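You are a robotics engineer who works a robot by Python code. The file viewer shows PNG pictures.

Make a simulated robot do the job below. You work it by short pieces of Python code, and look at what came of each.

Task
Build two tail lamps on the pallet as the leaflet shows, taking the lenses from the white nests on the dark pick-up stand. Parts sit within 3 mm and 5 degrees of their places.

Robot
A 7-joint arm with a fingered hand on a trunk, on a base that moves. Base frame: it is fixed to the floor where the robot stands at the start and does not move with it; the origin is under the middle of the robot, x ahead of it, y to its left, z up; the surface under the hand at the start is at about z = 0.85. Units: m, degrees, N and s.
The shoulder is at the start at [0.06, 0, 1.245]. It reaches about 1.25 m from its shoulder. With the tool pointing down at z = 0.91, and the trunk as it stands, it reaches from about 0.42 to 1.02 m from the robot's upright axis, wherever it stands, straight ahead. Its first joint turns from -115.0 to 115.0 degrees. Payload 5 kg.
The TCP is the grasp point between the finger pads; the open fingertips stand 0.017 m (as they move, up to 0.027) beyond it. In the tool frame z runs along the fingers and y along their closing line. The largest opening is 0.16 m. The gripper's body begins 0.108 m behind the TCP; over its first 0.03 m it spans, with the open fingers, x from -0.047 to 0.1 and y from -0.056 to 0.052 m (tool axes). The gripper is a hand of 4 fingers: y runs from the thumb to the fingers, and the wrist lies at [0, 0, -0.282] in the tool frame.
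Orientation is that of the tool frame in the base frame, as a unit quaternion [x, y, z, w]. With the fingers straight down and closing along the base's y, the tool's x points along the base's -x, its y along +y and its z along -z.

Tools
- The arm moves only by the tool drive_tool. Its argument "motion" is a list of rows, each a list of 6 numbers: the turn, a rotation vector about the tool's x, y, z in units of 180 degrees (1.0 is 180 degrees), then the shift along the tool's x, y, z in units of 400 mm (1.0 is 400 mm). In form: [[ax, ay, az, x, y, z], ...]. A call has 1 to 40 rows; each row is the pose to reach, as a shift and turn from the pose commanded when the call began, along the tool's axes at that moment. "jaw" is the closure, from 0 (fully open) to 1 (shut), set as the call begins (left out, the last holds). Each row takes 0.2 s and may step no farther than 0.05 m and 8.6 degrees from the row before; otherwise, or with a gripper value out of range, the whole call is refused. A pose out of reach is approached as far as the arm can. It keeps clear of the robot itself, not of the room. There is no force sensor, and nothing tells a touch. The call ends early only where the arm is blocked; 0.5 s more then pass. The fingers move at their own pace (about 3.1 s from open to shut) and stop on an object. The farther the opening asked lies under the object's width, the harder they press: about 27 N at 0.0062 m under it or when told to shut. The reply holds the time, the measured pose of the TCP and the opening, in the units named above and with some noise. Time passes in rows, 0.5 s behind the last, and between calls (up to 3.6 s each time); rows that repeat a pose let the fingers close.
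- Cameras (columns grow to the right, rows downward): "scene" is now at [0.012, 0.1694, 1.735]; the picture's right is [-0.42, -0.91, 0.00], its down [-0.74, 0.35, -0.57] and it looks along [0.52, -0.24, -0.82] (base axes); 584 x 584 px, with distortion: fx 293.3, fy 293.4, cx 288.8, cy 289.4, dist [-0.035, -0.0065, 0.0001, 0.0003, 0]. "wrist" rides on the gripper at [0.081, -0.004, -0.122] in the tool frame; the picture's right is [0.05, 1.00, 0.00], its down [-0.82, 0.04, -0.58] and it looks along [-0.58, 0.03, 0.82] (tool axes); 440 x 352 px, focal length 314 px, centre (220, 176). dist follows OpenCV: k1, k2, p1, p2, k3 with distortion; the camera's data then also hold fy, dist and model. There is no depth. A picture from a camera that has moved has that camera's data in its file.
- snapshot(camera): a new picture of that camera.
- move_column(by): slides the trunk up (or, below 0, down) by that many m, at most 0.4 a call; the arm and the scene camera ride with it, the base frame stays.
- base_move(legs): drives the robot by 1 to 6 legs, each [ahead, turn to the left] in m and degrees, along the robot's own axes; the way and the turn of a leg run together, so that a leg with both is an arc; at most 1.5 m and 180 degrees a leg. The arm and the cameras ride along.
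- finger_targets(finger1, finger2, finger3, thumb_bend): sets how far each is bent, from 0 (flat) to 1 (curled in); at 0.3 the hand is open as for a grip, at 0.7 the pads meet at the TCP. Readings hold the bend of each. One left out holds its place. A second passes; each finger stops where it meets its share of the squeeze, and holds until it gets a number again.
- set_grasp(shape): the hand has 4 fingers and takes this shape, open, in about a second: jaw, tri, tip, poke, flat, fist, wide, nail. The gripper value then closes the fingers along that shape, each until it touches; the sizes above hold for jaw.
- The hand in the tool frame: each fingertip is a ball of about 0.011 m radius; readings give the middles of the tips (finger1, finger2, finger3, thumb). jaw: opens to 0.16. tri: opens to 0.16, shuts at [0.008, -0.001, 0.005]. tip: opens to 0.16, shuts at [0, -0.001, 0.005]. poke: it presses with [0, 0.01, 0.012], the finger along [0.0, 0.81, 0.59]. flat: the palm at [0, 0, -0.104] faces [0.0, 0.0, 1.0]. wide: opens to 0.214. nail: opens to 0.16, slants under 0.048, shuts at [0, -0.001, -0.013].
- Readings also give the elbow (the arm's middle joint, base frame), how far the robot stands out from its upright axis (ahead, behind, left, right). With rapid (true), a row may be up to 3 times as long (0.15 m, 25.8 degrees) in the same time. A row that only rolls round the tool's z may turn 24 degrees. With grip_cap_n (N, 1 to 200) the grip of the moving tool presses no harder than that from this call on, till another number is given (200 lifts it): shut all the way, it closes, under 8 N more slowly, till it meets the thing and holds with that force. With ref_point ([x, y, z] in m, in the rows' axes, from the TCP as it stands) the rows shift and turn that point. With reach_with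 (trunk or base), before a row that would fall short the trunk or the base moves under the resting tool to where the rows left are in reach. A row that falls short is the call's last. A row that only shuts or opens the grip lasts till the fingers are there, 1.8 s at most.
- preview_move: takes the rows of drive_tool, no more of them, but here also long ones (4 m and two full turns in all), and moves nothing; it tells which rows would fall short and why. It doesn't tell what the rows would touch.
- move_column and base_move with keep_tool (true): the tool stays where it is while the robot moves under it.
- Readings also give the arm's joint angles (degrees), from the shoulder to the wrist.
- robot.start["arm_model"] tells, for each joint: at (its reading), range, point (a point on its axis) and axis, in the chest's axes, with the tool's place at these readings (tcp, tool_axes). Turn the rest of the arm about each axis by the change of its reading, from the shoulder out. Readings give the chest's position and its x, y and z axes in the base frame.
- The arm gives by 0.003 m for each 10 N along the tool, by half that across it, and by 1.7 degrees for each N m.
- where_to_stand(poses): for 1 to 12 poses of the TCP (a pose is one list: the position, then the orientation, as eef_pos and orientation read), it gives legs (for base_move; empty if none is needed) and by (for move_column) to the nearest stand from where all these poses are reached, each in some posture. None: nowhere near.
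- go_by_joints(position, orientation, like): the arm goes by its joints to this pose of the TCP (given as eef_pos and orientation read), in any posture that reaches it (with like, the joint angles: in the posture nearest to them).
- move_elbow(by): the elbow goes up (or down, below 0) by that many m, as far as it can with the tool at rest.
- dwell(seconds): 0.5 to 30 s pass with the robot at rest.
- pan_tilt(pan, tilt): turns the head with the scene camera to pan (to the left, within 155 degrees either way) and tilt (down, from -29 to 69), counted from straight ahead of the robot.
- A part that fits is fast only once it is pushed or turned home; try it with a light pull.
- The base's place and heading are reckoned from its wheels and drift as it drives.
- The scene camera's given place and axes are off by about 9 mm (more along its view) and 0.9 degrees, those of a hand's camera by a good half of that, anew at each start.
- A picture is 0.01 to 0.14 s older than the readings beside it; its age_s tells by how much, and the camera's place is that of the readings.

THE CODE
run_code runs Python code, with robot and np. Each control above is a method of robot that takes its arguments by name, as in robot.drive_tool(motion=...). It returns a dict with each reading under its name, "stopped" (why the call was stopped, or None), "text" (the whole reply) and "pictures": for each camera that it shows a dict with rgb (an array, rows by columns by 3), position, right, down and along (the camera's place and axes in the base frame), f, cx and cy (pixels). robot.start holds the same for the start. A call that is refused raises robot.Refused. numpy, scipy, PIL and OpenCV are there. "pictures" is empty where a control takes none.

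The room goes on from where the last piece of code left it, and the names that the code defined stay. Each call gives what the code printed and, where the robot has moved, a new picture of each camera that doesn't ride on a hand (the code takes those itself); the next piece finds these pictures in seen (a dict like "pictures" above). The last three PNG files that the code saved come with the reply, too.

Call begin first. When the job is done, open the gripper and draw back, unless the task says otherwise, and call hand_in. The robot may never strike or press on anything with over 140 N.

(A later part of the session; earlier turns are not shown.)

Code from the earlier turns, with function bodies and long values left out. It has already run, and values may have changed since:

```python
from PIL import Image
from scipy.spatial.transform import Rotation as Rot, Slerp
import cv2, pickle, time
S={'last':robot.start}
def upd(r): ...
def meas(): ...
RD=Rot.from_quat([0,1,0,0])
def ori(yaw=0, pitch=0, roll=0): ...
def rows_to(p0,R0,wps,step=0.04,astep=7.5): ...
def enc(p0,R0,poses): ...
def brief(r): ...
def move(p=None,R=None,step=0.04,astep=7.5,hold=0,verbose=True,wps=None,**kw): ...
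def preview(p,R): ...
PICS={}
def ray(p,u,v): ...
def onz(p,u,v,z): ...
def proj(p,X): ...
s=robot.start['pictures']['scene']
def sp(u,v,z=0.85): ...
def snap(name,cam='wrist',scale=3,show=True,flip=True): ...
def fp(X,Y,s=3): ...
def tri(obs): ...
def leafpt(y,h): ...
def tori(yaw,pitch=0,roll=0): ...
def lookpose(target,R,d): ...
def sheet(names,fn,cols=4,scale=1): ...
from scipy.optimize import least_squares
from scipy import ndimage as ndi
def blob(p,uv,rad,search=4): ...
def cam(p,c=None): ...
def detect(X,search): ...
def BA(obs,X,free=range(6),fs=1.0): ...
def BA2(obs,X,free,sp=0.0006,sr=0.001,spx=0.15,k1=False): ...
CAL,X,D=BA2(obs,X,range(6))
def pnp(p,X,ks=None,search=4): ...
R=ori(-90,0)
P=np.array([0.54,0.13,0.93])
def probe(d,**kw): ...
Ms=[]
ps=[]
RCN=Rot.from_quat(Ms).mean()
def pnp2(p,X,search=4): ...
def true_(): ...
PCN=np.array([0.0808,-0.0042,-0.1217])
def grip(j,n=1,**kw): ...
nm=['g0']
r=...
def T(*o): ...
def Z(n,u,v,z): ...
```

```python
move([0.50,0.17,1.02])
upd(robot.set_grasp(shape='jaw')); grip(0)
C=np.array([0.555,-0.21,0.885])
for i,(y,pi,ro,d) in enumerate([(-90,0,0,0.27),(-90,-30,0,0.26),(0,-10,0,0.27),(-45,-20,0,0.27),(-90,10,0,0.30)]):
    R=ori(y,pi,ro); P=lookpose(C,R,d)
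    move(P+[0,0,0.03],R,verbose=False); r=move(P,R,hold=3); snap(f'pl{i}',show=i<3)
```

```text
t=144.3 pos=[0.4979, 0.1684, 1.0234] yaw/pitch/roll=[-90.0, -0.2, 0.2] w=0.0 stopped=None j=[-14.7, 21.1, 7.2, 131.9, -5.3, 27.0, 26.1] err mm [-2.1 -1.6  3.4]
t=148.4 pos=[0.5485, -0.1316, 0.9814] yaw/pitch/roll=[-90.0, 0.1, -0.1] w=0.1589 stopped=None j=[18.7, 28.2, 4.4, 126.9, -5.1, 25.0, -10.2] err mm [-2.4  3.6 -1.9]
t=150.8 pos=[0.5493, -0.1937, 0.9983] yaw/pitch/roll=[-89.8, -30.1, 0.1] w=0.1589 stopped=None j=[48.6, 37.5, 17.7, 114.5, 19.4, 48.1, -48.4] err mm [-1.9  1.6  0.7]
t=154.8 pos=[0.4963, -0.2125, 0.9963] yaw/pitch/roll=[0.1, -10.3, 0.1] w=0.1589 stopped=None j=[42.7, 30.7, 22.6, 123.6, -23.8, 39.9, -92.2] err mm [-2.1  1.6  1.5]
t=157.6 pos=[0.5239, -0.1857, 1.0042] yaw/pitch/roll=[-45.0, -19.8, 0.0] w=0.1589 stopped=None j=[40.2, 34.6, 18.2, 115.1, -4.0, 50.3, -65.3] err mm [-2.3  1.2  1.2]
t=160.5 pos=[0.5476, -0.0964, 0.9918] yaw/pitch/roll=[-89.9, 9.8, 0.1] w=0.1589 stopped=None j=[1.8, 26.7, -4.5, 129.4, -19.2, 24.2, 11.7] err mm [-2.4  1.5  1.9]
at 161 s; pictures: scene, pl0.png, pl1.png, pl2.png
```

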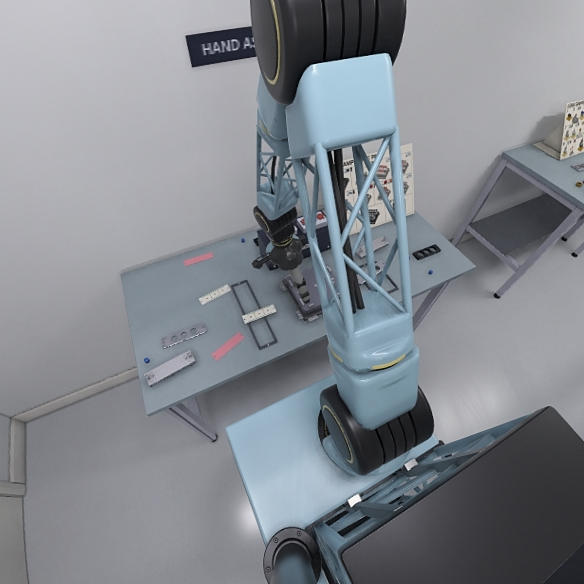

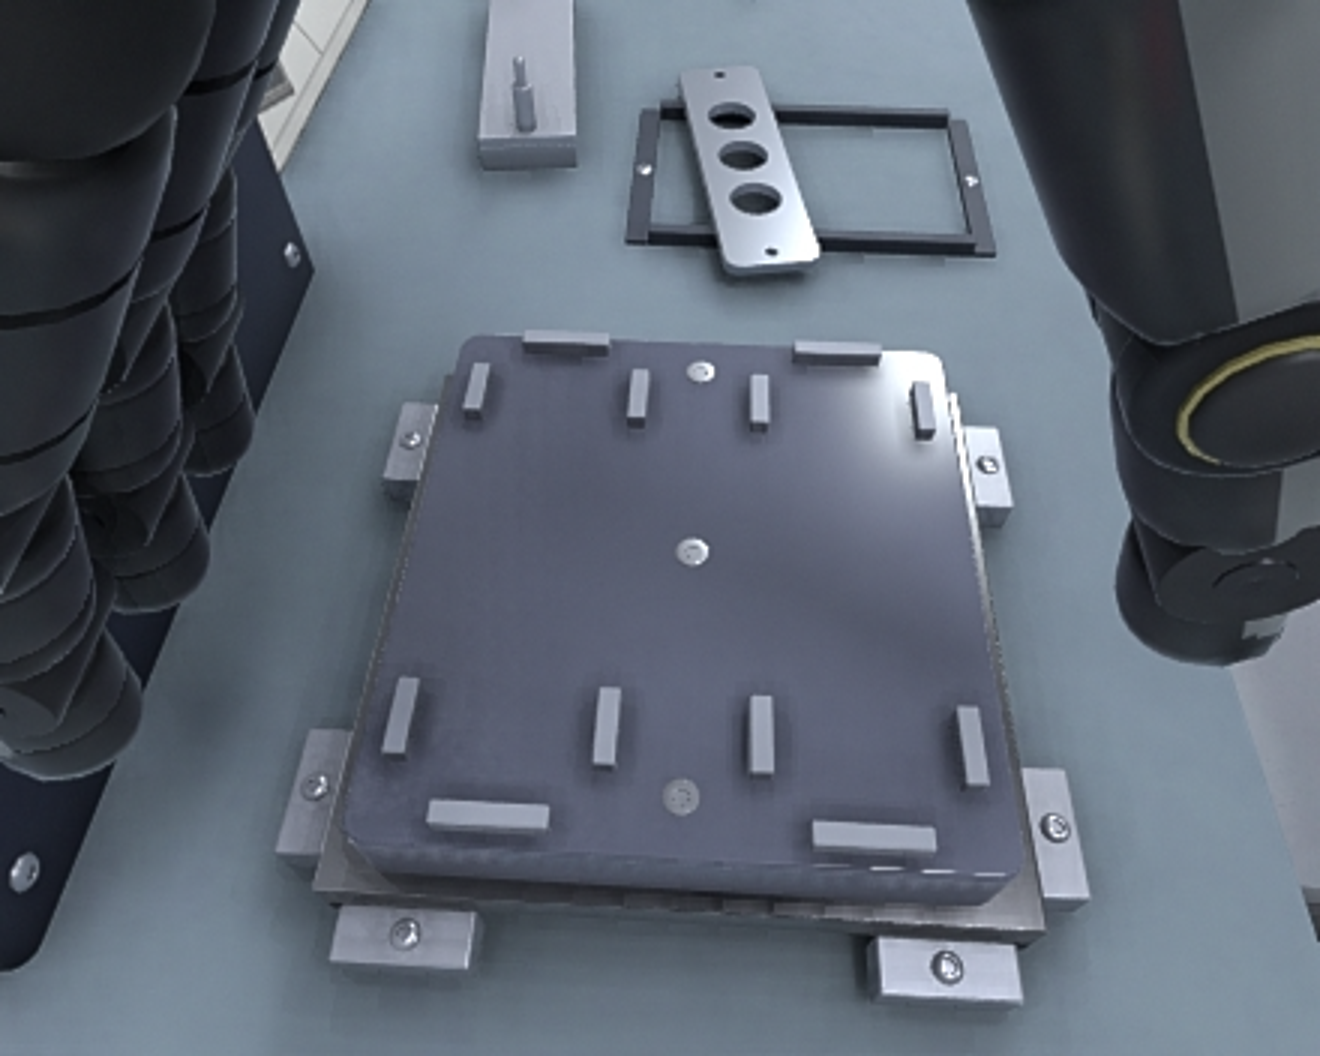

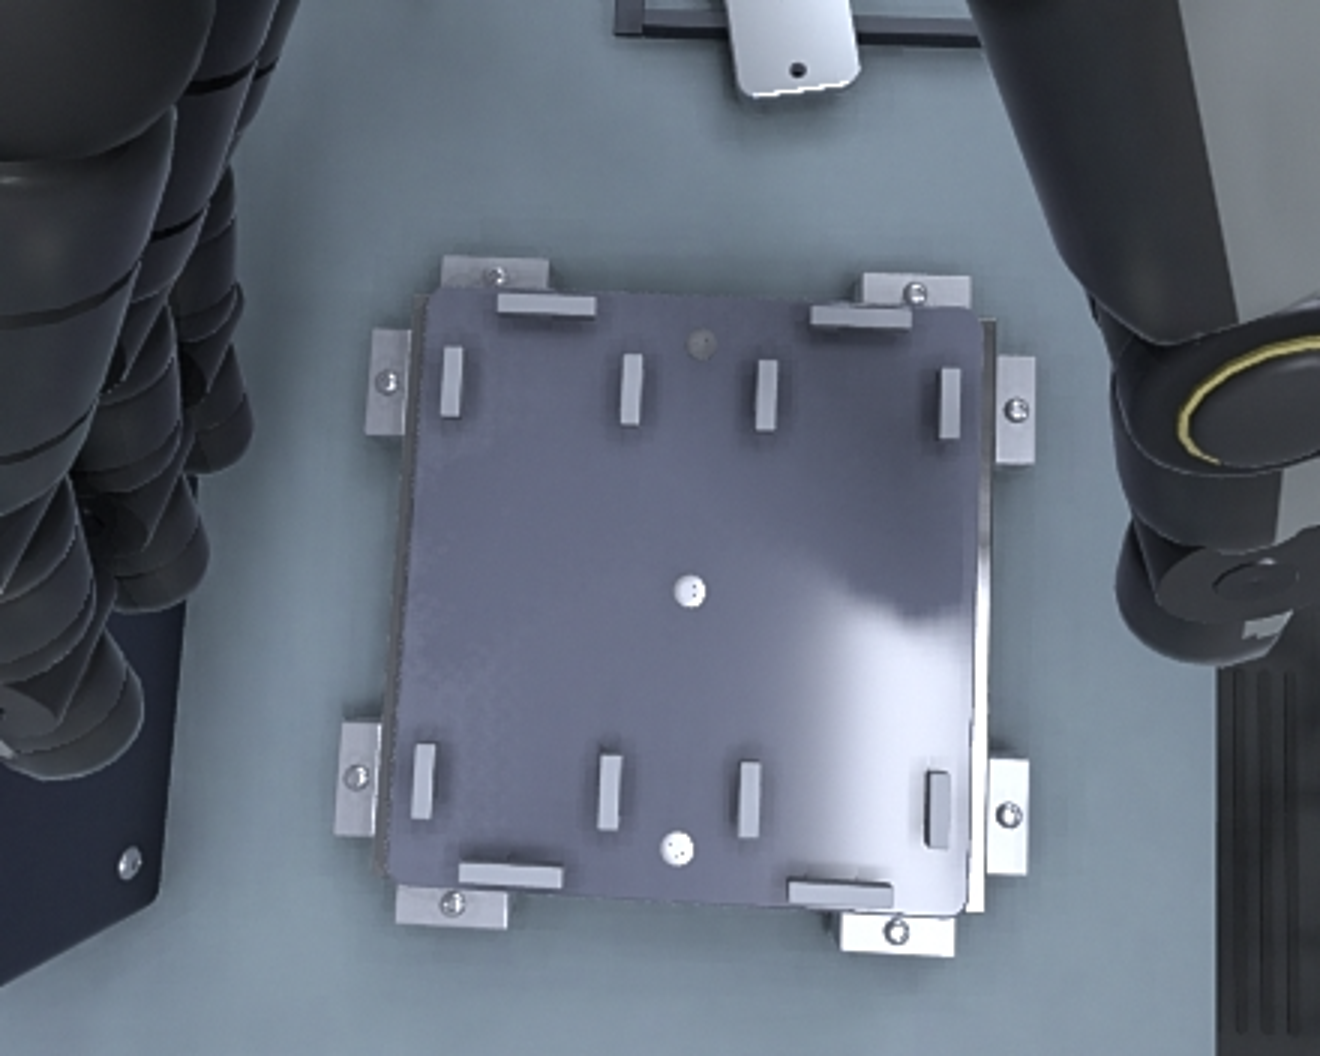

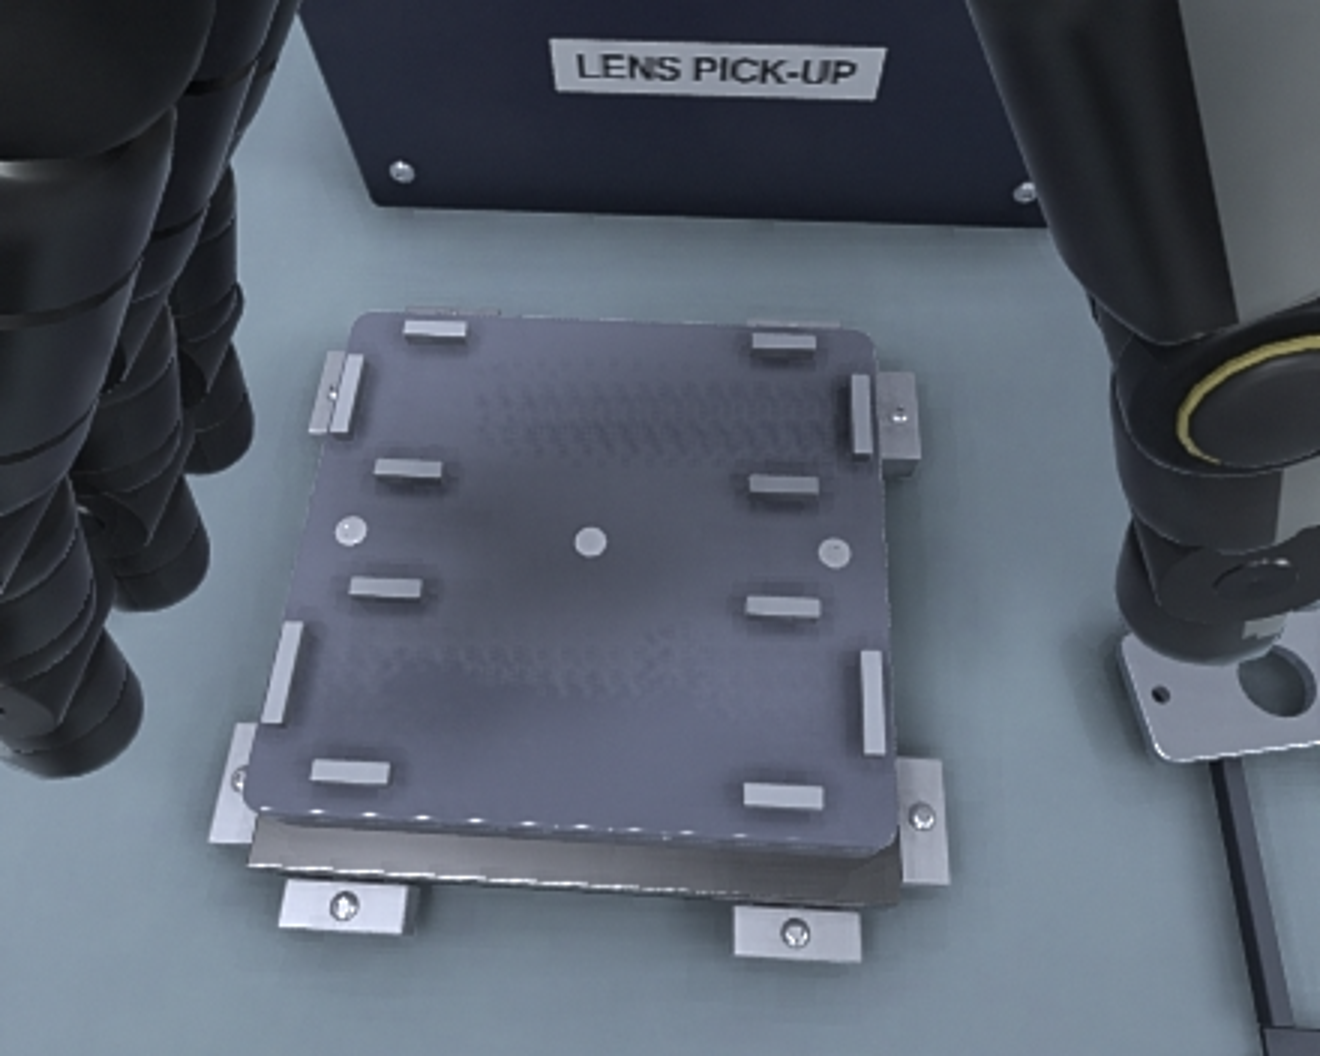

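```python
S['cmd']=(S['cmd'][0]+np.array([-0.0022,0.0016,0.0012]),S['cmd'][1])
print(T(('pl0',692,551),('pl1',689,591),('pl2',590,541)))
print(T(('pl0',681,797),('pl1',677,848),('pl2',350,530)))
print(T(('pl0',701,371),('pl1',701,344),('pl2',834,552)))
print('stop near-left outer', T(('pl0',958,707),('pl1',927,771),('pl2',390,763)), T(('pl0',988,783),('pl1',948,848),('pl2',311,778)))
for u,v in [(927,771),(948,771),(948,848),(741,761),(760,762),(758,836),(790,884),(892,888),(892,906),(812,308),(911,312),(911,328),(445,347),(462,348),(623,354),(641,355)]: print(Z('pl1',u,v,0.896))
```

```text
(array([ 0.5423, -0.1902,  0.8957]), [[-0.3, -0.8], [-0.9, -0.1], [-0.8, 1.2]])
(array([ 0.5428, -0.1204,  0.8949]), [[-0.2, -0.6], [-0.8, -0.5], [-1.0, 0.8]])
(array([ 0.5417, -0.2598,  0.8961]), [[-0.1, -0.8], [-1.0, -0.2], [-0.9, 1.3]])
stop near-left outer (array([ 0.4762, -0.1448,  0.8996]), [[1.0, -0.6], [-2.1, -0.7], [-1.1, 1.1]]) (array([ 0.4713, -0.1255,  0.9003]), [[0.1, -0.6], [-1.1, -0.3], [-0.9, 0.9]])
[ 0.477  -0.1447  0.896 ]
[ 0.4713 -0.1449  0.896 ]
[ 0.471  -0.1247  0.896 ]
[ 0.5271 -0.1449  0.896 ]
[ 0.5219 -0.1449  0.896 ]
[ 0.5218 -0.1252  0.896 ]
[ 0.5128 -0.1131  0.896 ]
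[ 0.4856 -0.1135  0.896 ]
[ 0.4855 -0.1088  0.896 ]
[ 0.5118 -0.2715  0.896 ]
[ 0.484  -0.2713  0.896 ]
[ 0.4839 -0.2667  0.896 ]
[ 0.6154 -0.2565  0.896 ]
[ 0.6105 -0.2564  0.896 ]
[ 0.5646 -0.2563  0.896 ]
[ 0.5595 -0.2562  0.896 ]
at 161 s; pictures: none, as the robot has not moved
```

```python
def seg(a,b,n=None,ds=0.002,trim=0.001):
    a,b=np.array(a,float),np.array(b,float); L=np.linalg.norm(b-a); t=(b-a)/L
    n=n or max(2,int((L-2*trim)/ds)+1)
    s_=np.linspace(trim/L,1-trim/L,n)[:,None]
    return np.hstack([a+(b-a)*s_,np.tile(t,(n,1))])
def circ(c,r,n=16,a0=0,a1=360):
    a=np.radians(a0+(a1-a0)*(np.arange(n)+.5)/n)
    return np.stack([c[0]+r*np.cos(a),c[1]+r*np.sin(a),c[2]+0*a,-np.sin(a),np.cos(a),0*a],1)
def rect(cx,cy,z,hx,hy,nx=None,ny=None,trim=0.001):
    c=[(cx-hx,cy-hy,z),(cx+hx,cy-hy,z),(cx+hx,cy+hy,z),(cx-hx,cy+hy,z)]
    return np.vstack([seg(c[i],c[(i+1)%4],(nx,ny)[i%2],trim=trim) for i in range(4)])
def place(M,pos,R):
    return np.hstack([R.apply(M[:,:3])+pos,R.apply(M[:,3:6])])
def Rz(d): return Rot.from_euler('z',d,degrees=True)
def edge_search(q,M,search,mask=None,thr=6,sig=0.6,near=None):
    uv=proj(q,M[:,:3]); t=proj(q,M[:,:3]+M[:,3:6]*1e-4)-uv; t/=np.linalg.norm(t,axis=1)[:,None]+1e-12
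    nrm=np.stack([-t[:,1],t[:,0]],1)
    s_=np.arange(-search-1,search+1.01,0.25)
    im=ndi.gaussian_filter(q['rgb'].astype(np.float32),(sig,sig,0))
    prof=0
    for k in (-0.7,0,0.7):
        pts=uv[:,None,:]+nrm[:,None,:]*s_[None,:,None]+k*t[:,None,:]-0.5
        prof=prof+cv2.remap(im,pts[...,0].astype(np.float32),pts[...,1].astype(np.float32),cv2.INTER_CUBIC,borderMode=cv2.BORDER_REPLICATE)/3
    g=np.linalg.norm(prof[:,4:]-prof[:,:-4],axis=2)/np.sqrt(3); sg=s_[2:-2]
    pk=(g[:,1:-1]>=g[:,:-2])&(g[:,1:-1]>=g[:,2:])
    sc=g[:,1:-1]*pk*np.exp(-0.5*(sg[1:-1]/(near or search*0.8))**2)
    j=sc.argmax(1)+1; i=np.arange(len(j))
    a,b,c=g[i,j-1],g[i,j],g[i,j+1]
    off=sg[j]+0.25*0.5*(a-c)/np.minimum(a-2*b+c,-1e-6)
    ok=(b>thr)&(sc.max(1)>0)&(uv[:,0]>3)&(uv[:,0]<437)&(uv[:,1]>3)&(uv[:,1]<349)
    if mask is not None:
        ok&=~mask[np.clip(uv[:,1].astype(int),0,351),np.clip(uv[:,0].astype(int),0,439)]
    return uv+nrm*off[:,None],nrm,ok,b
def fingermask(p,thr=75,dil=4):
    g=ndi.gaussian_filter(p['rgb'].astype(np.float32).max(2),1)<thr
    g=ndi.binary_opening(g,iterations=4)
    lab,n_=ndi.label(g); keep=set(lab[-1,:])|set(lab[150:,0])|set(lab[150:,-1]); keep.discard(0)
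    return ndi.binary_dilation(ndi.binary_fill_holes(np.isin(lab,list(keep))),iterations=dil)
def camD(p,d):
    c=CAL.copy(); c[:6]+=d; return cam(p,c)
def fit(model,x0,sx,pics,searches=(4,3,2,1.5),sp=0.0007,sr=0.0012,masks=None,thr=6,calfree=False,spx=0.3,D0=None):
    # model(x,view)-> Nx6 samples; sx: prior sd of the parameters
    x0=np.array(x0,float); sx=np.array(sx,float); nx=len(x0); nv=len(pics)
    z=np.zeros(nx+6*nv+6); sd=np.r_[sx,([sp]*3+[sr]*3)*nv,[0.002 if calfree else 1e-9]*3+[0.005 if calfree else 1e-9]*3]
    if D0 is not None: z[nx:-6]=np.ravel(D0)/sd[nx:-6]
    masks=masks or [fingermask(p) for p in pics]
    def un(z):
        w=z*sd; return x0+w[:nx],w[nx:-6].reshape(-1,6)+w[-6:]
    for srch in searches:
        x,D=un(z); E=[edge_search(camD(p,D[j]),model(x,j),srch,masks[j],thr) for j,p in enumerate(pics)]
        def res(z):
            x,D=un(z); o=[]
            for j,p in enumerate(pics):
                e,nr,ok,_=E[j]; o.append(((proj(camD(p,D[j]),model(x,j)[ok,:3])-e[ok])*nr[ok]).sum(1)/spx)
            o=np.concatenate(o); fs=max(1,srch/2)
            return np.r_[np.sign(o)*fs*np.sqrt(np.log1p((o/fs)**2)),z]
        o=least_squares(res,z,method='lm'); z=o.x
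    x,D=un(z); r=o.fun[:-len(z)]
    cov=np.linalg.inv(o.jac.T@o.jac)
    return dict(x=x,D=D,sd=(np.sqrt(np.diag(cov))*sd)[:nx],rms=np.median(np.abs(r))*spx,n=len(r),E=E,cal=(z*sd)[-6:])
def overlay(q,Ms,fn,box=None,scale=4,pts=None):
    im=q['rgb'][::-1,::-1]
    Ms=Ms if isinstance(Ms,list) else [Ms]
    uvs=[np.array([440,352])-proj(q,M[:,:3]) for M in Ms]
    if box is None:
        a=np.vstack(uvs); box=(max(0,int(a[:,0].min())-12),max(0,int(a[:,1].min())-12),min(440,int(a[:,0].max())+12),min(352,int(a[:,1].max())+12))
    x0,y0,x1,y1=box
    big=cv2.resize(np.ascontiguousarray(im[y0:y1,x0:x1]),None,fx=scale,fy=scale,interpolation=cv2.INTER_CUBIC)
    for uv,col in zip(uvs,[(255,0,0),(0,255,0),(255,255,0),(0,200,255),(255,0,255)]):
        for u,v in uv:
            if abs(u)<1e4 and abs(v)<1e4: cv2.circle(big,(int(round(((u-x0)*scale-.5)*16)),int(round(((v-y0)*scale-.5)*16))),20,col,-1,cv2.LINE_AA,4)
    if fn: Image.fromarray(big).save(fn)
    return big
def pallet_local(d):
    b,a,t,sy,sl,ey,el,h,rd=d; o=[]
    for s1 in (-1,1):
        for s2 in (-1,1):
            for s3 in (-1,1): o.append(rect(s1*b+s2*(a+t/2),s3*sy,h,t/2,sl/2,2,8,0.0015))
            o.append(rect(s1*b,s2*(ey+t/2),h,el/2,t/2,10,2,0.0015))
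    for y in (-.07,0,.07): o.append(circ((0,y,0),rd,12))
    return np.vstack(o)
def mp(x,j): return place(pallet_local(x[4:]),x[:3],Rz(x[3]))
pp=[PICS[f'pl{i}'] for i in range(5)]+[PICS['sv3'],PICS['n7']]
x0=[0.5423,-0.1902,0.8955,-0.4,0.0435,0.0223,0.005,0.0545,0.02,0.0755,0.027,0.005,0.0045]
F=fit(mp,x0,[.003,.003,.003,1]+[.002]*9,pp,calfree=True)
print(np.round(F['x'],4),np.round(F['sd'],4),F['rms'],F['n'],np.round(F['cal']*1e3,2)); print(np.round(F['D']*1e3,2))
overlay(camD(pp[0],F['D'][0]),mp(F['x'],0),'a.png',scale=6)
overlay(camD(pp[2],F['D'][2]),mp(F['x'],0),'b.png',scale=6)
```

```text
[ 0.5415 -0.1901  0.8955 -0.3003  0.044   0.0226  0.0053  0.055   0.0197
  0.0756  0.0277  0.005   0.0044] [4.000e-04 4.000e-04 1.100e-03 1.404e-01 0.000e+00 0.000e+00 0.000e+00
 0.000e+00 0.000e+00 0.000e+00 1.000e-04 1.000e-04 0.000e+00] 0.10268163116895003 2041 [-0.75 -0.3  -0.75 -0.46  0.26 -0.89]
[[-0.89 -0.6   0.37  0.27 -0.25 -0.86]
 [-1.46 -0.34 -1.01 -0.56  0.17 -1.46]
 [-0.79  0.28 -1.5  -0.98  1.1  -1.89]
 [-0.68 -0.24 -0.49 -0.07 -0.88  0.71]
 [-0.23 -0.89 -0.48 -0.59  0.35 -0.06]
 [ 0.08  0.21 -0.35 -0.73  1.36 -1.74]
 [-1.36 -0.57 -1.88 -0.57 -0.03 -0.95]]
at 161 s; pictures: a.png, b.png
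```

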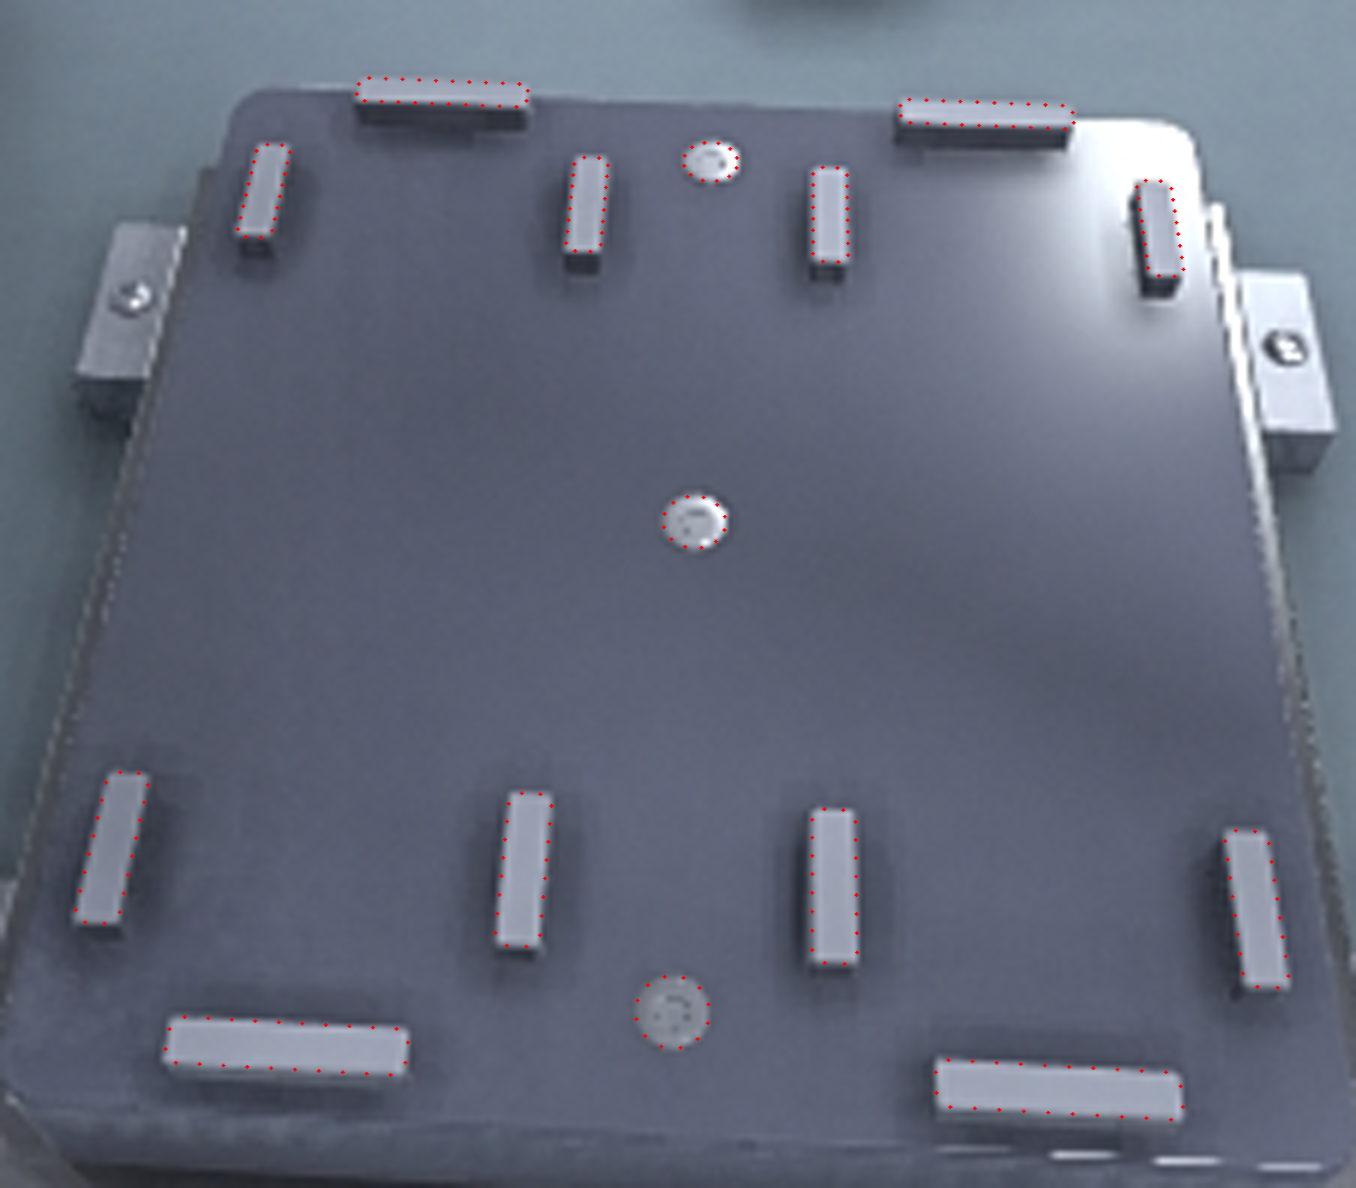

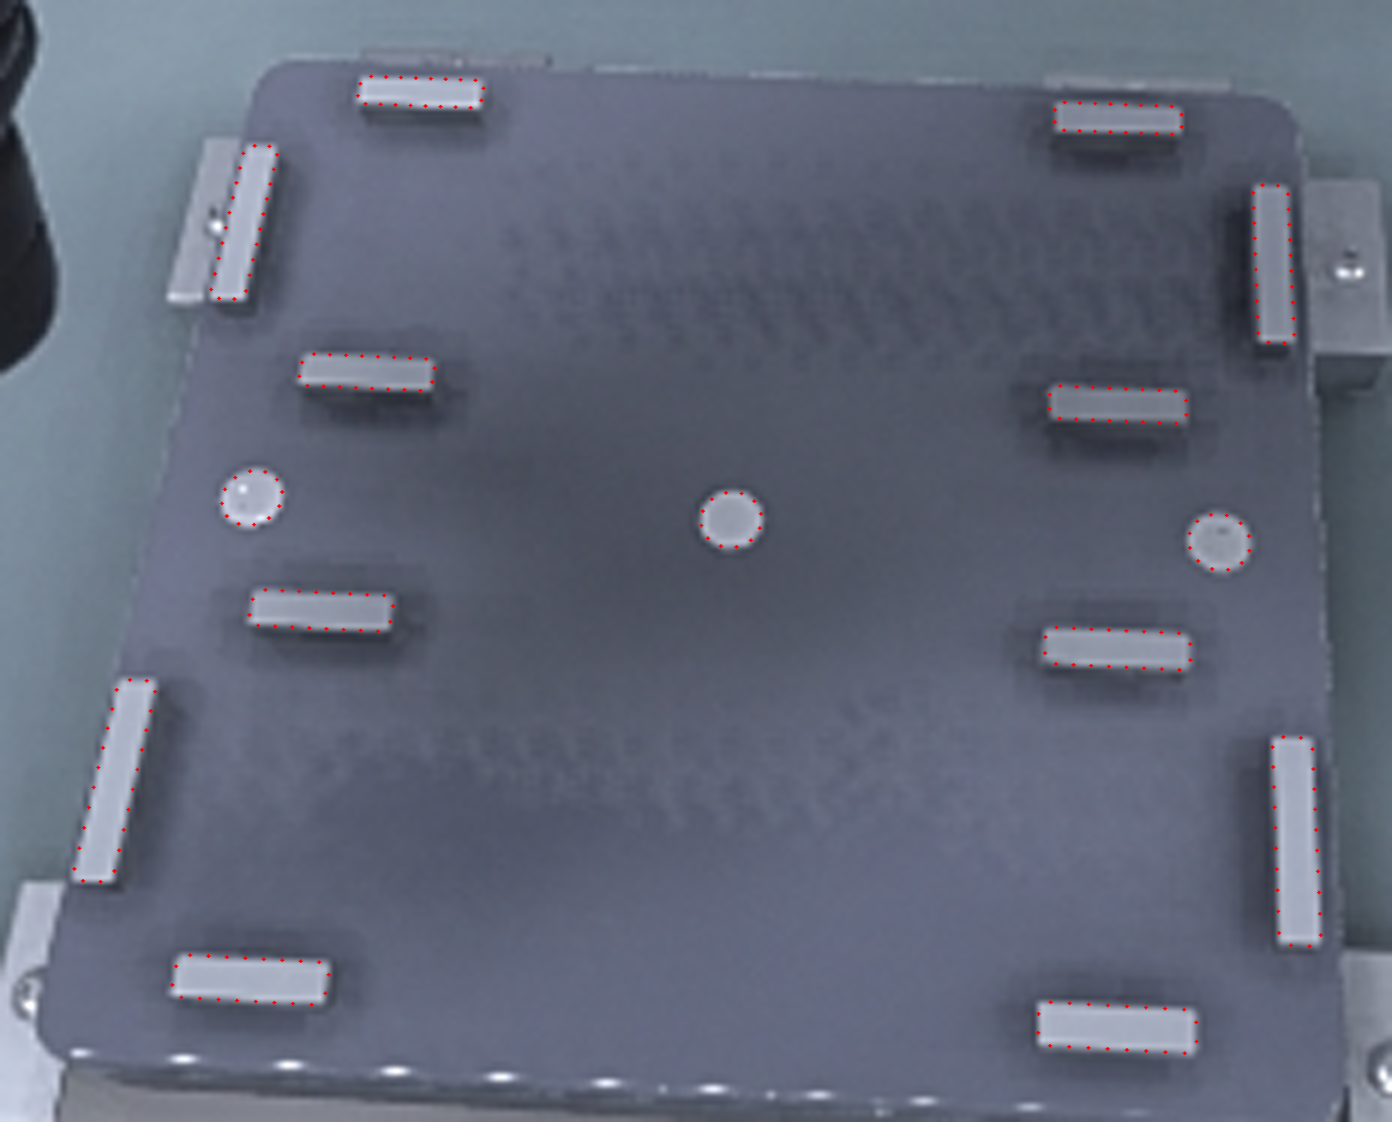

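```python
PAL=F['x'].copy(); CAL[:6]+=0.4*F['cal']
a=Z('sv2',651,277,.864);b=Z('sv2',1012,253,.864);c=Z('sv2',1029,348,.864);d=Z('sv2',657,376,.864); print(a,b,c,d)
C=(a+b+c+d)/4
move([0.56,-0.35,1.03],ori(-90,0),verbose=False)
for i,(y,pi,ro,d) in enumerate([(-90,0,0,0.25),(-30,10,0,0.25),(-90,-20,0,0.24)]):
    R=ori(y,pi,ro); P=lookpose(C,R,d)
    if i==0: P=P+[-0.02,0,0]
    move(P+[0,0,0.03],R,verbose=False); r=move(P,R,hold=3); snap(f'sa{i}')
```

```text
[ 0.6477 -0.4283  0.864 ] [ 0.6643 -0.5784  0.864 ] [ 0.6211 -0.583   0.864 ] [ 0.6031 -0.4329  0.864 ]
t=164.5 pos=[0.611, -0.4398, 0.9445] yaw/pitch/roll=[-89.8, -0.1, -0.1] w=0.1589 stopped=None j=[42.9, 45.8, 6.1, 96.3, -7.0, 38.2, -33.3] err mm [ 0.4  2.5 -1.5]
t=167.7 pos=[0.5658, -0.4701, 0.9333] yaw/pitch/roll=[-30.2, 9.9, -0.1] w=0.1589 stopped=None j=[59.0, 44.3, 19.8, 106.7, -28.8, 23.6, -79.9] err mm [-0.2  0.3 -0.5]
t=170.9 pos=[0.6314, -0.477, 0.9522] yaw/pitch/roll=[-89.7, -20.1, 0.1] w=0.1589 stopped=None j=[55.0, 56.9, 16.9, 76.1, 0.1, 62.3, -44.2] err mm [ 0.5 -0.2 -0.9]
at 171 s; pictures: scene, sa0.png, sa1.png, sa2.png
```

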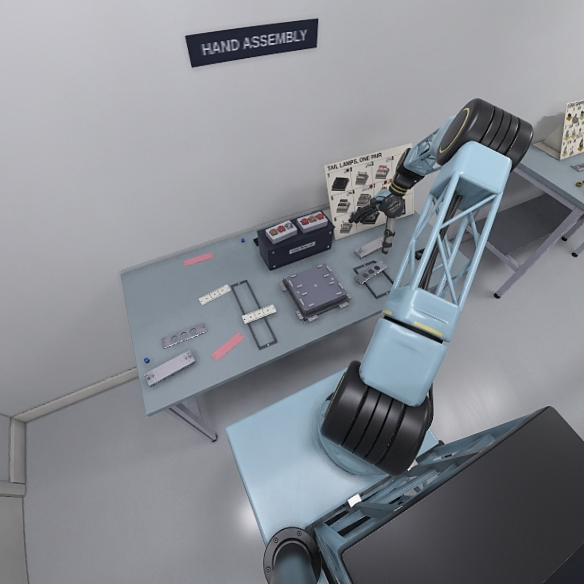

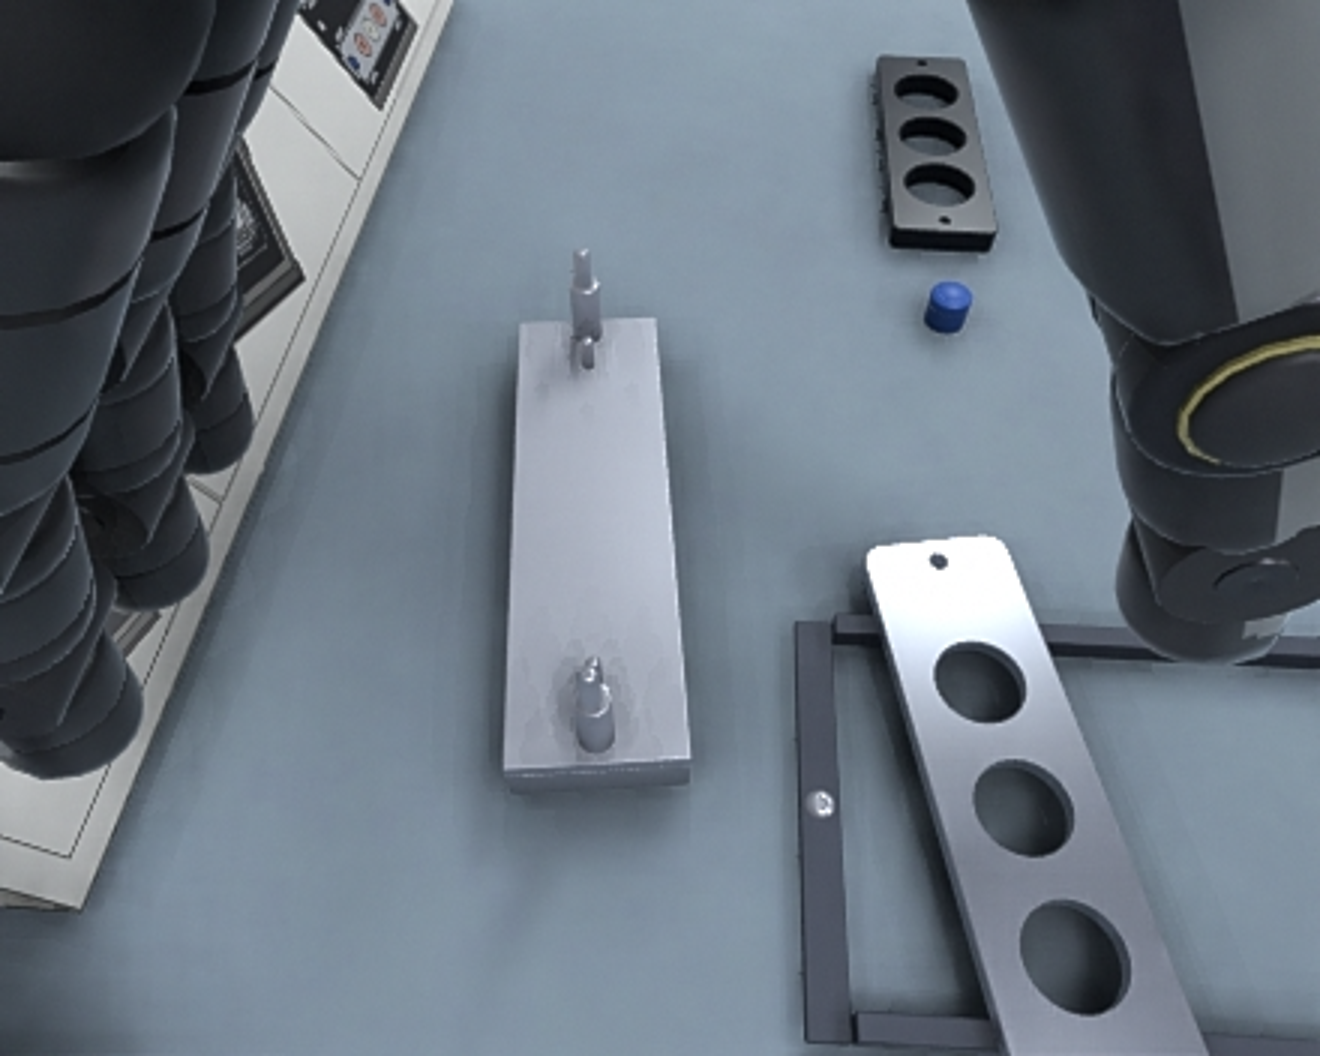

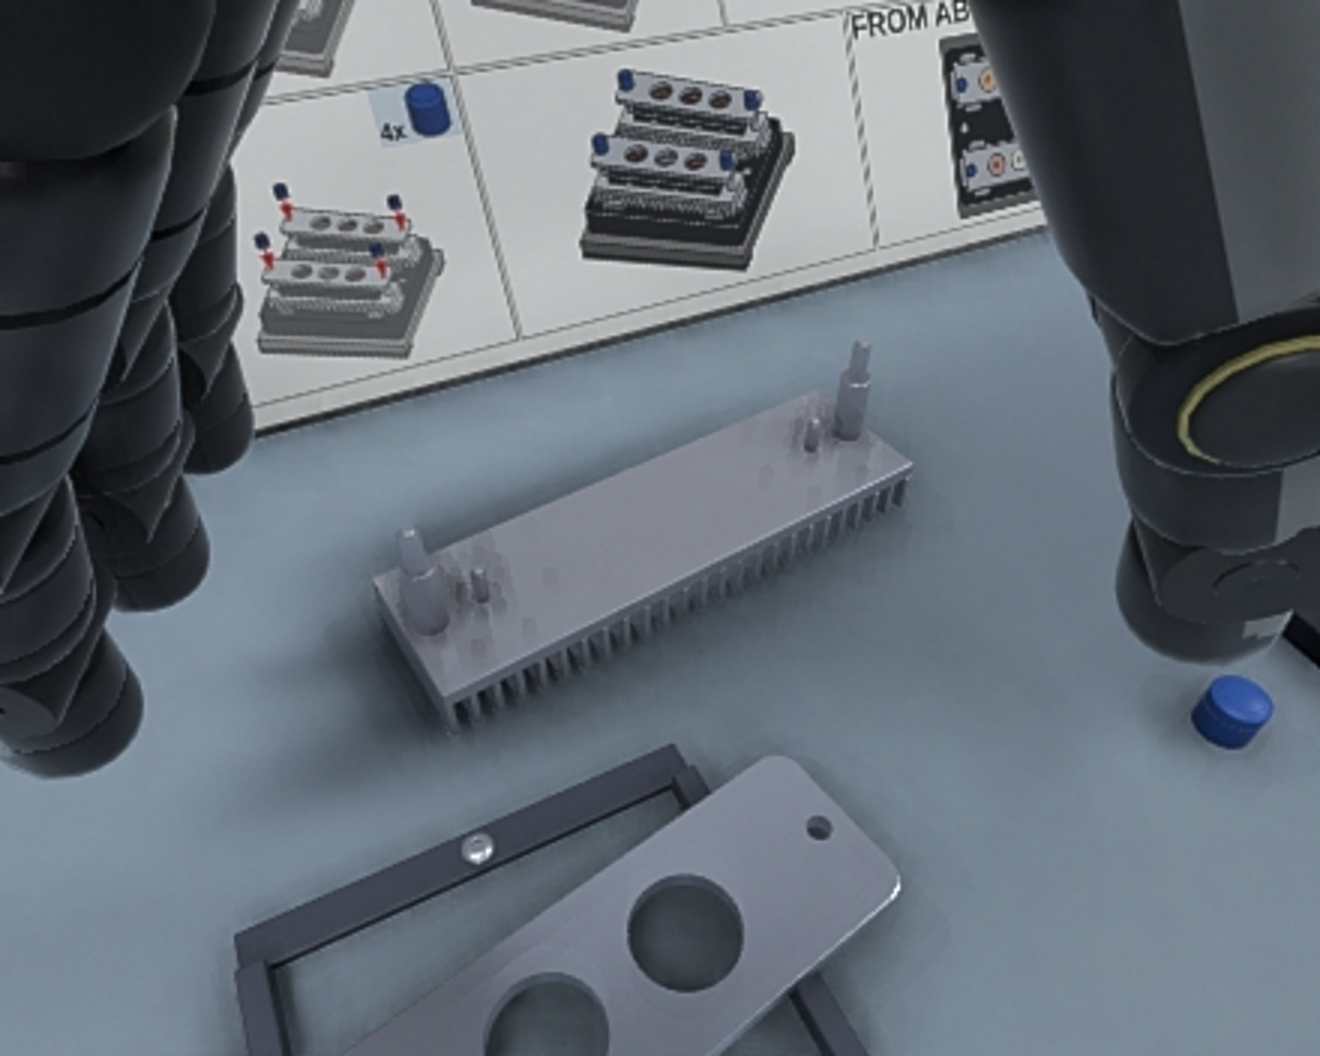

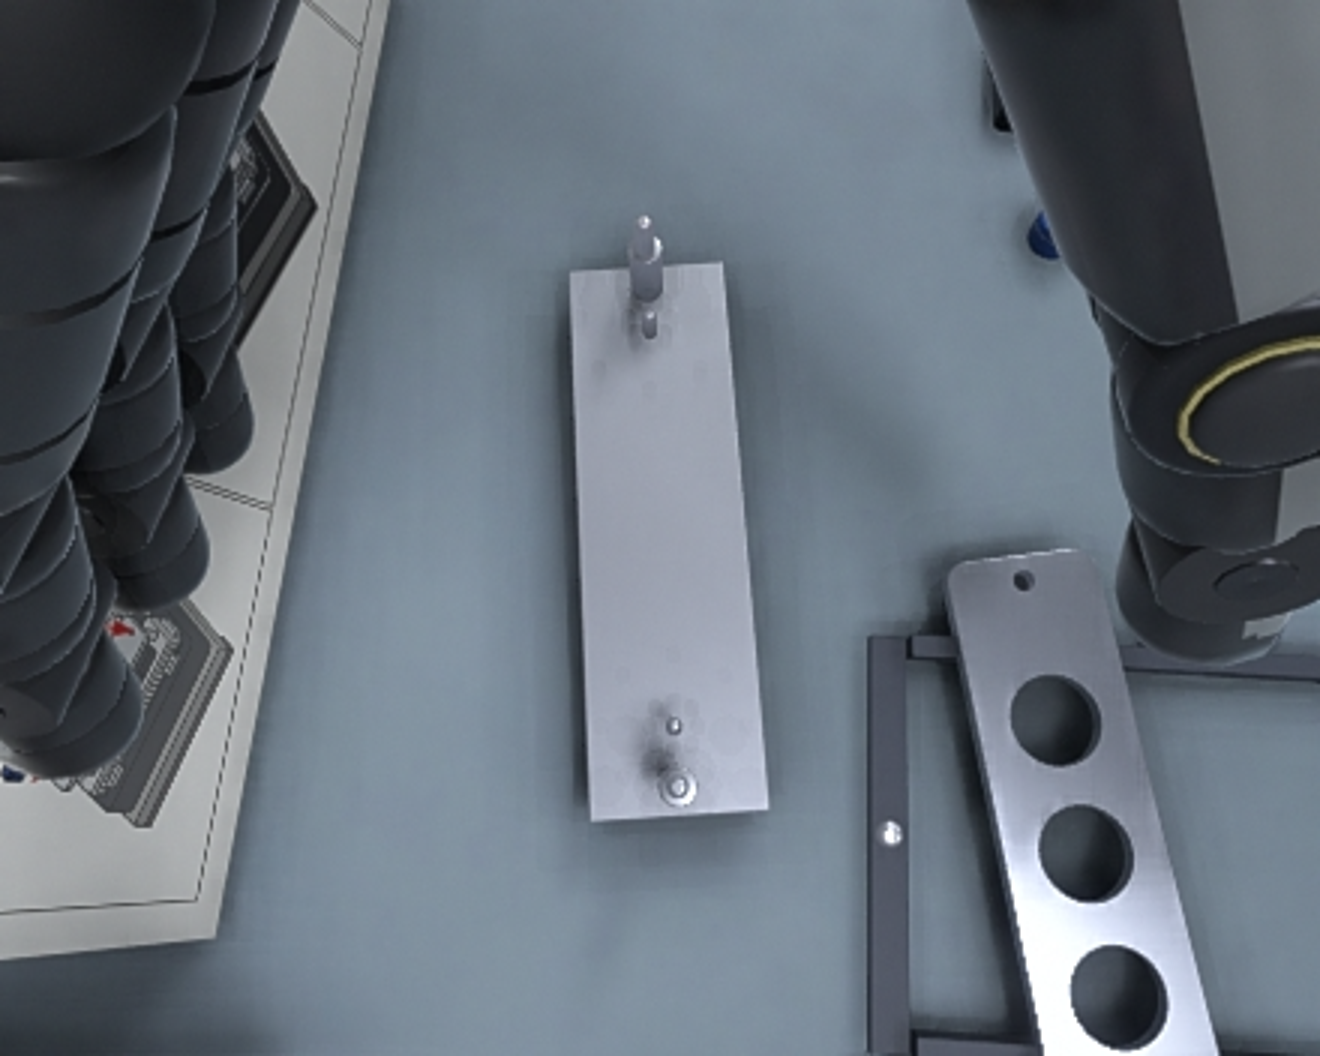

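```python
def msink(x,j): return place(rect(0,0,0,x[4],x[5],14,40,0.002),x[:3],Rz(x[3]))
pp=[PICS[n] for n in('sa0','sa1','sa2','sv2')]
F=fit(msink,[*C[:2],0.865,6.5,0.022,0.075],[.003,.003,.003,2,.002,.002],pp,searches=(5,3,2,1.5))
print(np.round(F['x'],4),np.round(F['sd'],4),F['rms'],F['n']); SA=F['x'].copy()
qs=[camD(p,F['D'][j]) for j,p in enumerate(pp)]
def loc(Xw,x): return np.round(Rz(x[3]).inv().apply(Xw-x[:3])*1e3,1)
def hgt(q,x,ly,u,v):
    # height on the vertical line through local (0,ly) that projects nearest to the pixel
    hs=np.arange(-0.03,0.05,0.0001); b=Rz(x[3]).apply(ly if np.ndim(ly) else [0,ly,0])+x[:3]
    d=np.linalg.norm(proj(q,b+hs[:,None]*[0,0,1])-fp(u,v),axis=1); return round(hs[d.argmin()]*1e3,1),round(d.min(),1)
print('post base',loc(onz(qs[2],*fp(678,787),SA[2]+.02),SA),loc(onz(qs[1],*fp(850,430),SA[2]),SA),loc(onz(qs[1],*fp(812,448),SA[2]),SA))
print('post top',hgt(qs[1],SA,-0.068,862,344),'shoulder',hgt(qs[1],SA,-0.068,856,376),'pin',hgt(qs[1],SA,-0.054,814,419))
print('post top',hgt(qs[0],SA,-0.068,583,252),'shoulder',hgt(qs[0],SA,-0.068,585,285),'pin',hgt(qs[0],SA,-0.054,587,339))
print('bottom',hgt(qs[1],SA,[-.022,.075,0],450,732),hgt(qs[1],SA,[-.022,-.075,0],905,503),hgt(qs[0],SA,[-.022,.075,0],686,783))
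overlay(qs[1],msink(SA,0),'a.png',box=(110,100,320,260),scale=7)
```

```text
[ 0.6324 -0.5071  0.8653  6.3575  0.0221  0.0753] [0.0005 0.0005 0.0009 0.0443 0.0001 0.0003] 0.09810047759433517 417
post base [ 0.  68.5 20. ] [  0.5 -70.2   0. ] [  0.3 -54.8   0. ]
post top (np.float64(32.3), np.float64(0.3)) shoulder (np.float64(21.4), np.float64(0.2)) pin (np.float64(11.6), np.float64(0.5))
post top (np.float64(33.1), np.float64(0.6)) shoulder (np.float64(20.8), np.float64(0.4)) pin (np.float64(11.9), np.float64(0.2))
bottom (np.float64(-14.4), np.float64(0.9)) (np.float64(-15.3), np.float64(0.5)) (np.float64(-16.8), np.float64(1.1))
at 171 s; pictures: a.png
```

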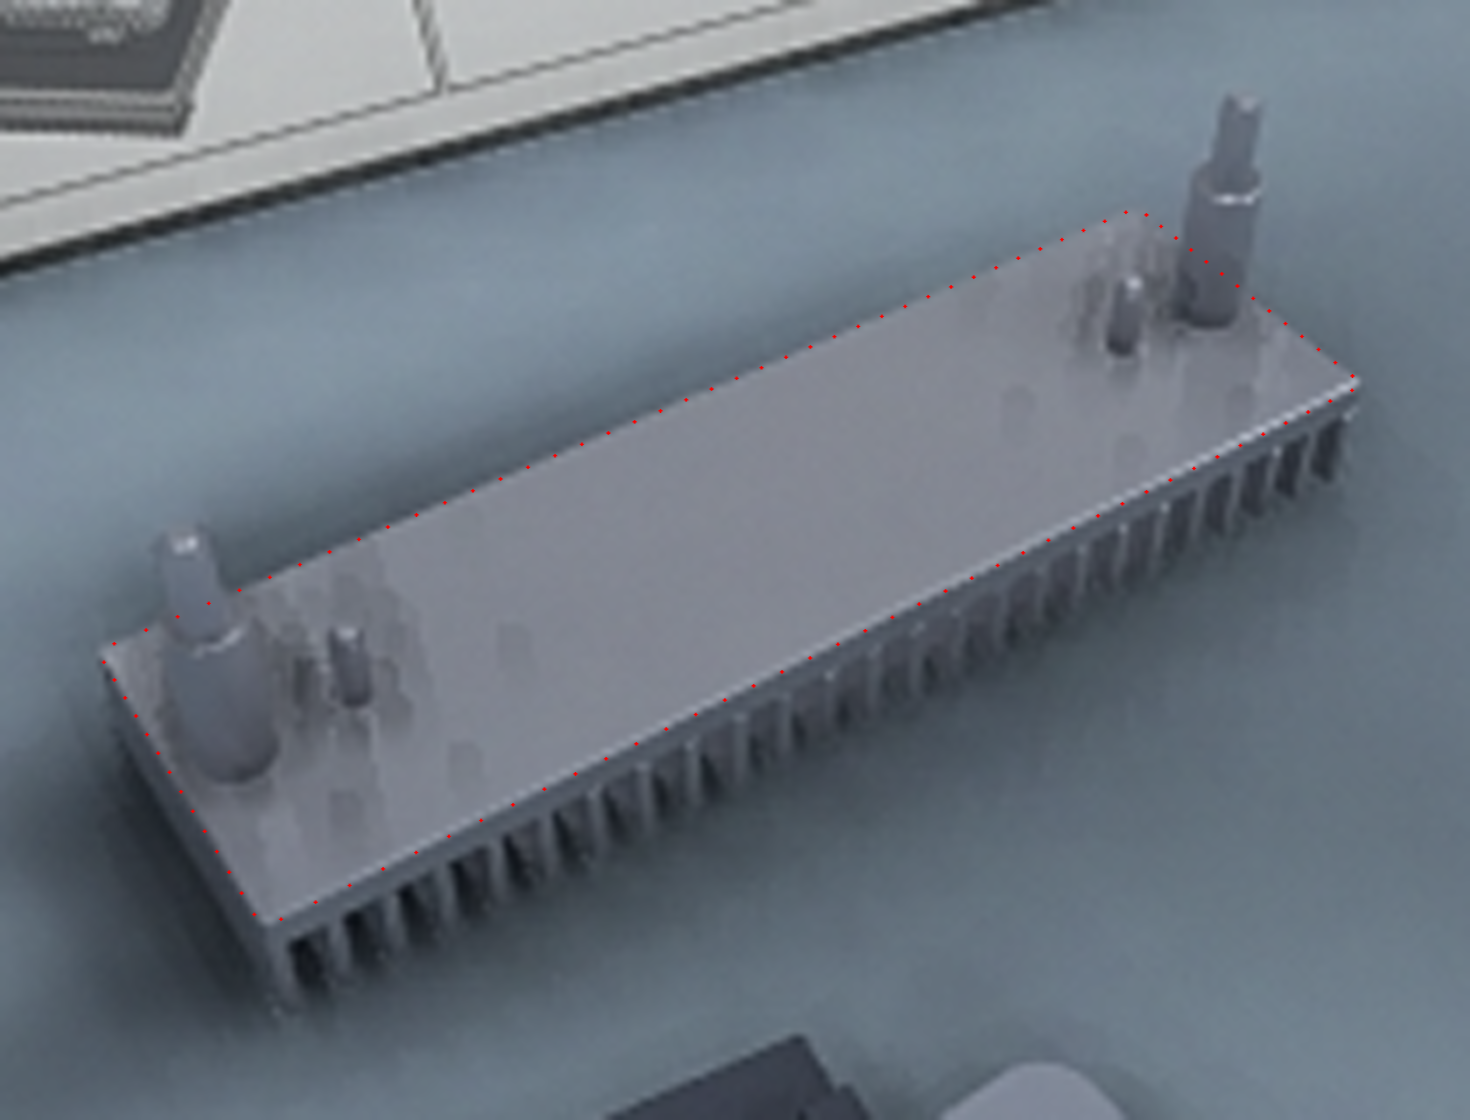

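```python
def toolpose(p,D=np.zeros(6)):
    q=cam(p,np.r_[D,0,0,0]); M=Rot.from_matrix(np.stack([q['right'],q['down'],q['along']],1))
    Rt=M*RCN.inv(); return q['position']-Rt.apply(PCN),Rt
def ypr(R):
    e=(R*RD.inv()).as_euler('ZYX',degrees=True); return np.round([e[0],-e[1],e[2]],2)
def localize(p,M,searches=(5,3,2,1.5),mask=None,thr=6):
    F=fit(lambda x,j:M,[0],[1],[p],searches=searches,sp=0.002,sr=0.002,masks=None if mask is None else [mask],thr=thr)
    return F
def W(w): return 1-w/0.16
Rg=ori(-90+SA[3]); Pg=np.array([SA[0],SA[1],0.8675])
move(Pg+[0,0,0.06],Rg,jaw=W(0.064),hold=6)
print(S['last']['fingertips'])
move(Pg+[0,0,0.012],Rg,step=0.015,hold=2)
p=snap('t'); F=localize(p,msink(SA,0)); t,Rt=toolpose(p,F['D'][0]); print(np.round((t-S['cmd'][0])*1e3,2),ypr(Rt),F['rms'],F['n'])
```

```text
t=173.2 pos=[0.6342, -0.5069, 0.9278] yaw/pitch/roll=[-83.8, -0.0, 0.0] w=0.0673 stopped=None j=[47.4, 52.4, 9.1, 85.1, -10.5, 43.3, -40.3] err mm [1.8 0.2 0.3]
[[0.0307, 0.041, 0.0057], [0.0002, 0.0406, 0.0055], [-0.0306, 0.0409, 0.0057], [0.0, -0.0484, 0.0041]]
t=174.6 pos=[0.6309, -0.5073, 0.8784] yaw/pitch/roll=[-83.8, -0.1, -0.1] w=0.0646 stopped=None j=[47.1, 56.3, 8.4, 84.5, -10.9, 40.1, -40.2] err mm [-1.5 -0.2 -1.1]
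[-1.5   0.05 -0.23] [-8.387e+01 -1.700e-01 -1.000e-02] 0.09019028199263217 89
at 175 s; pictures: scene, t.png
```

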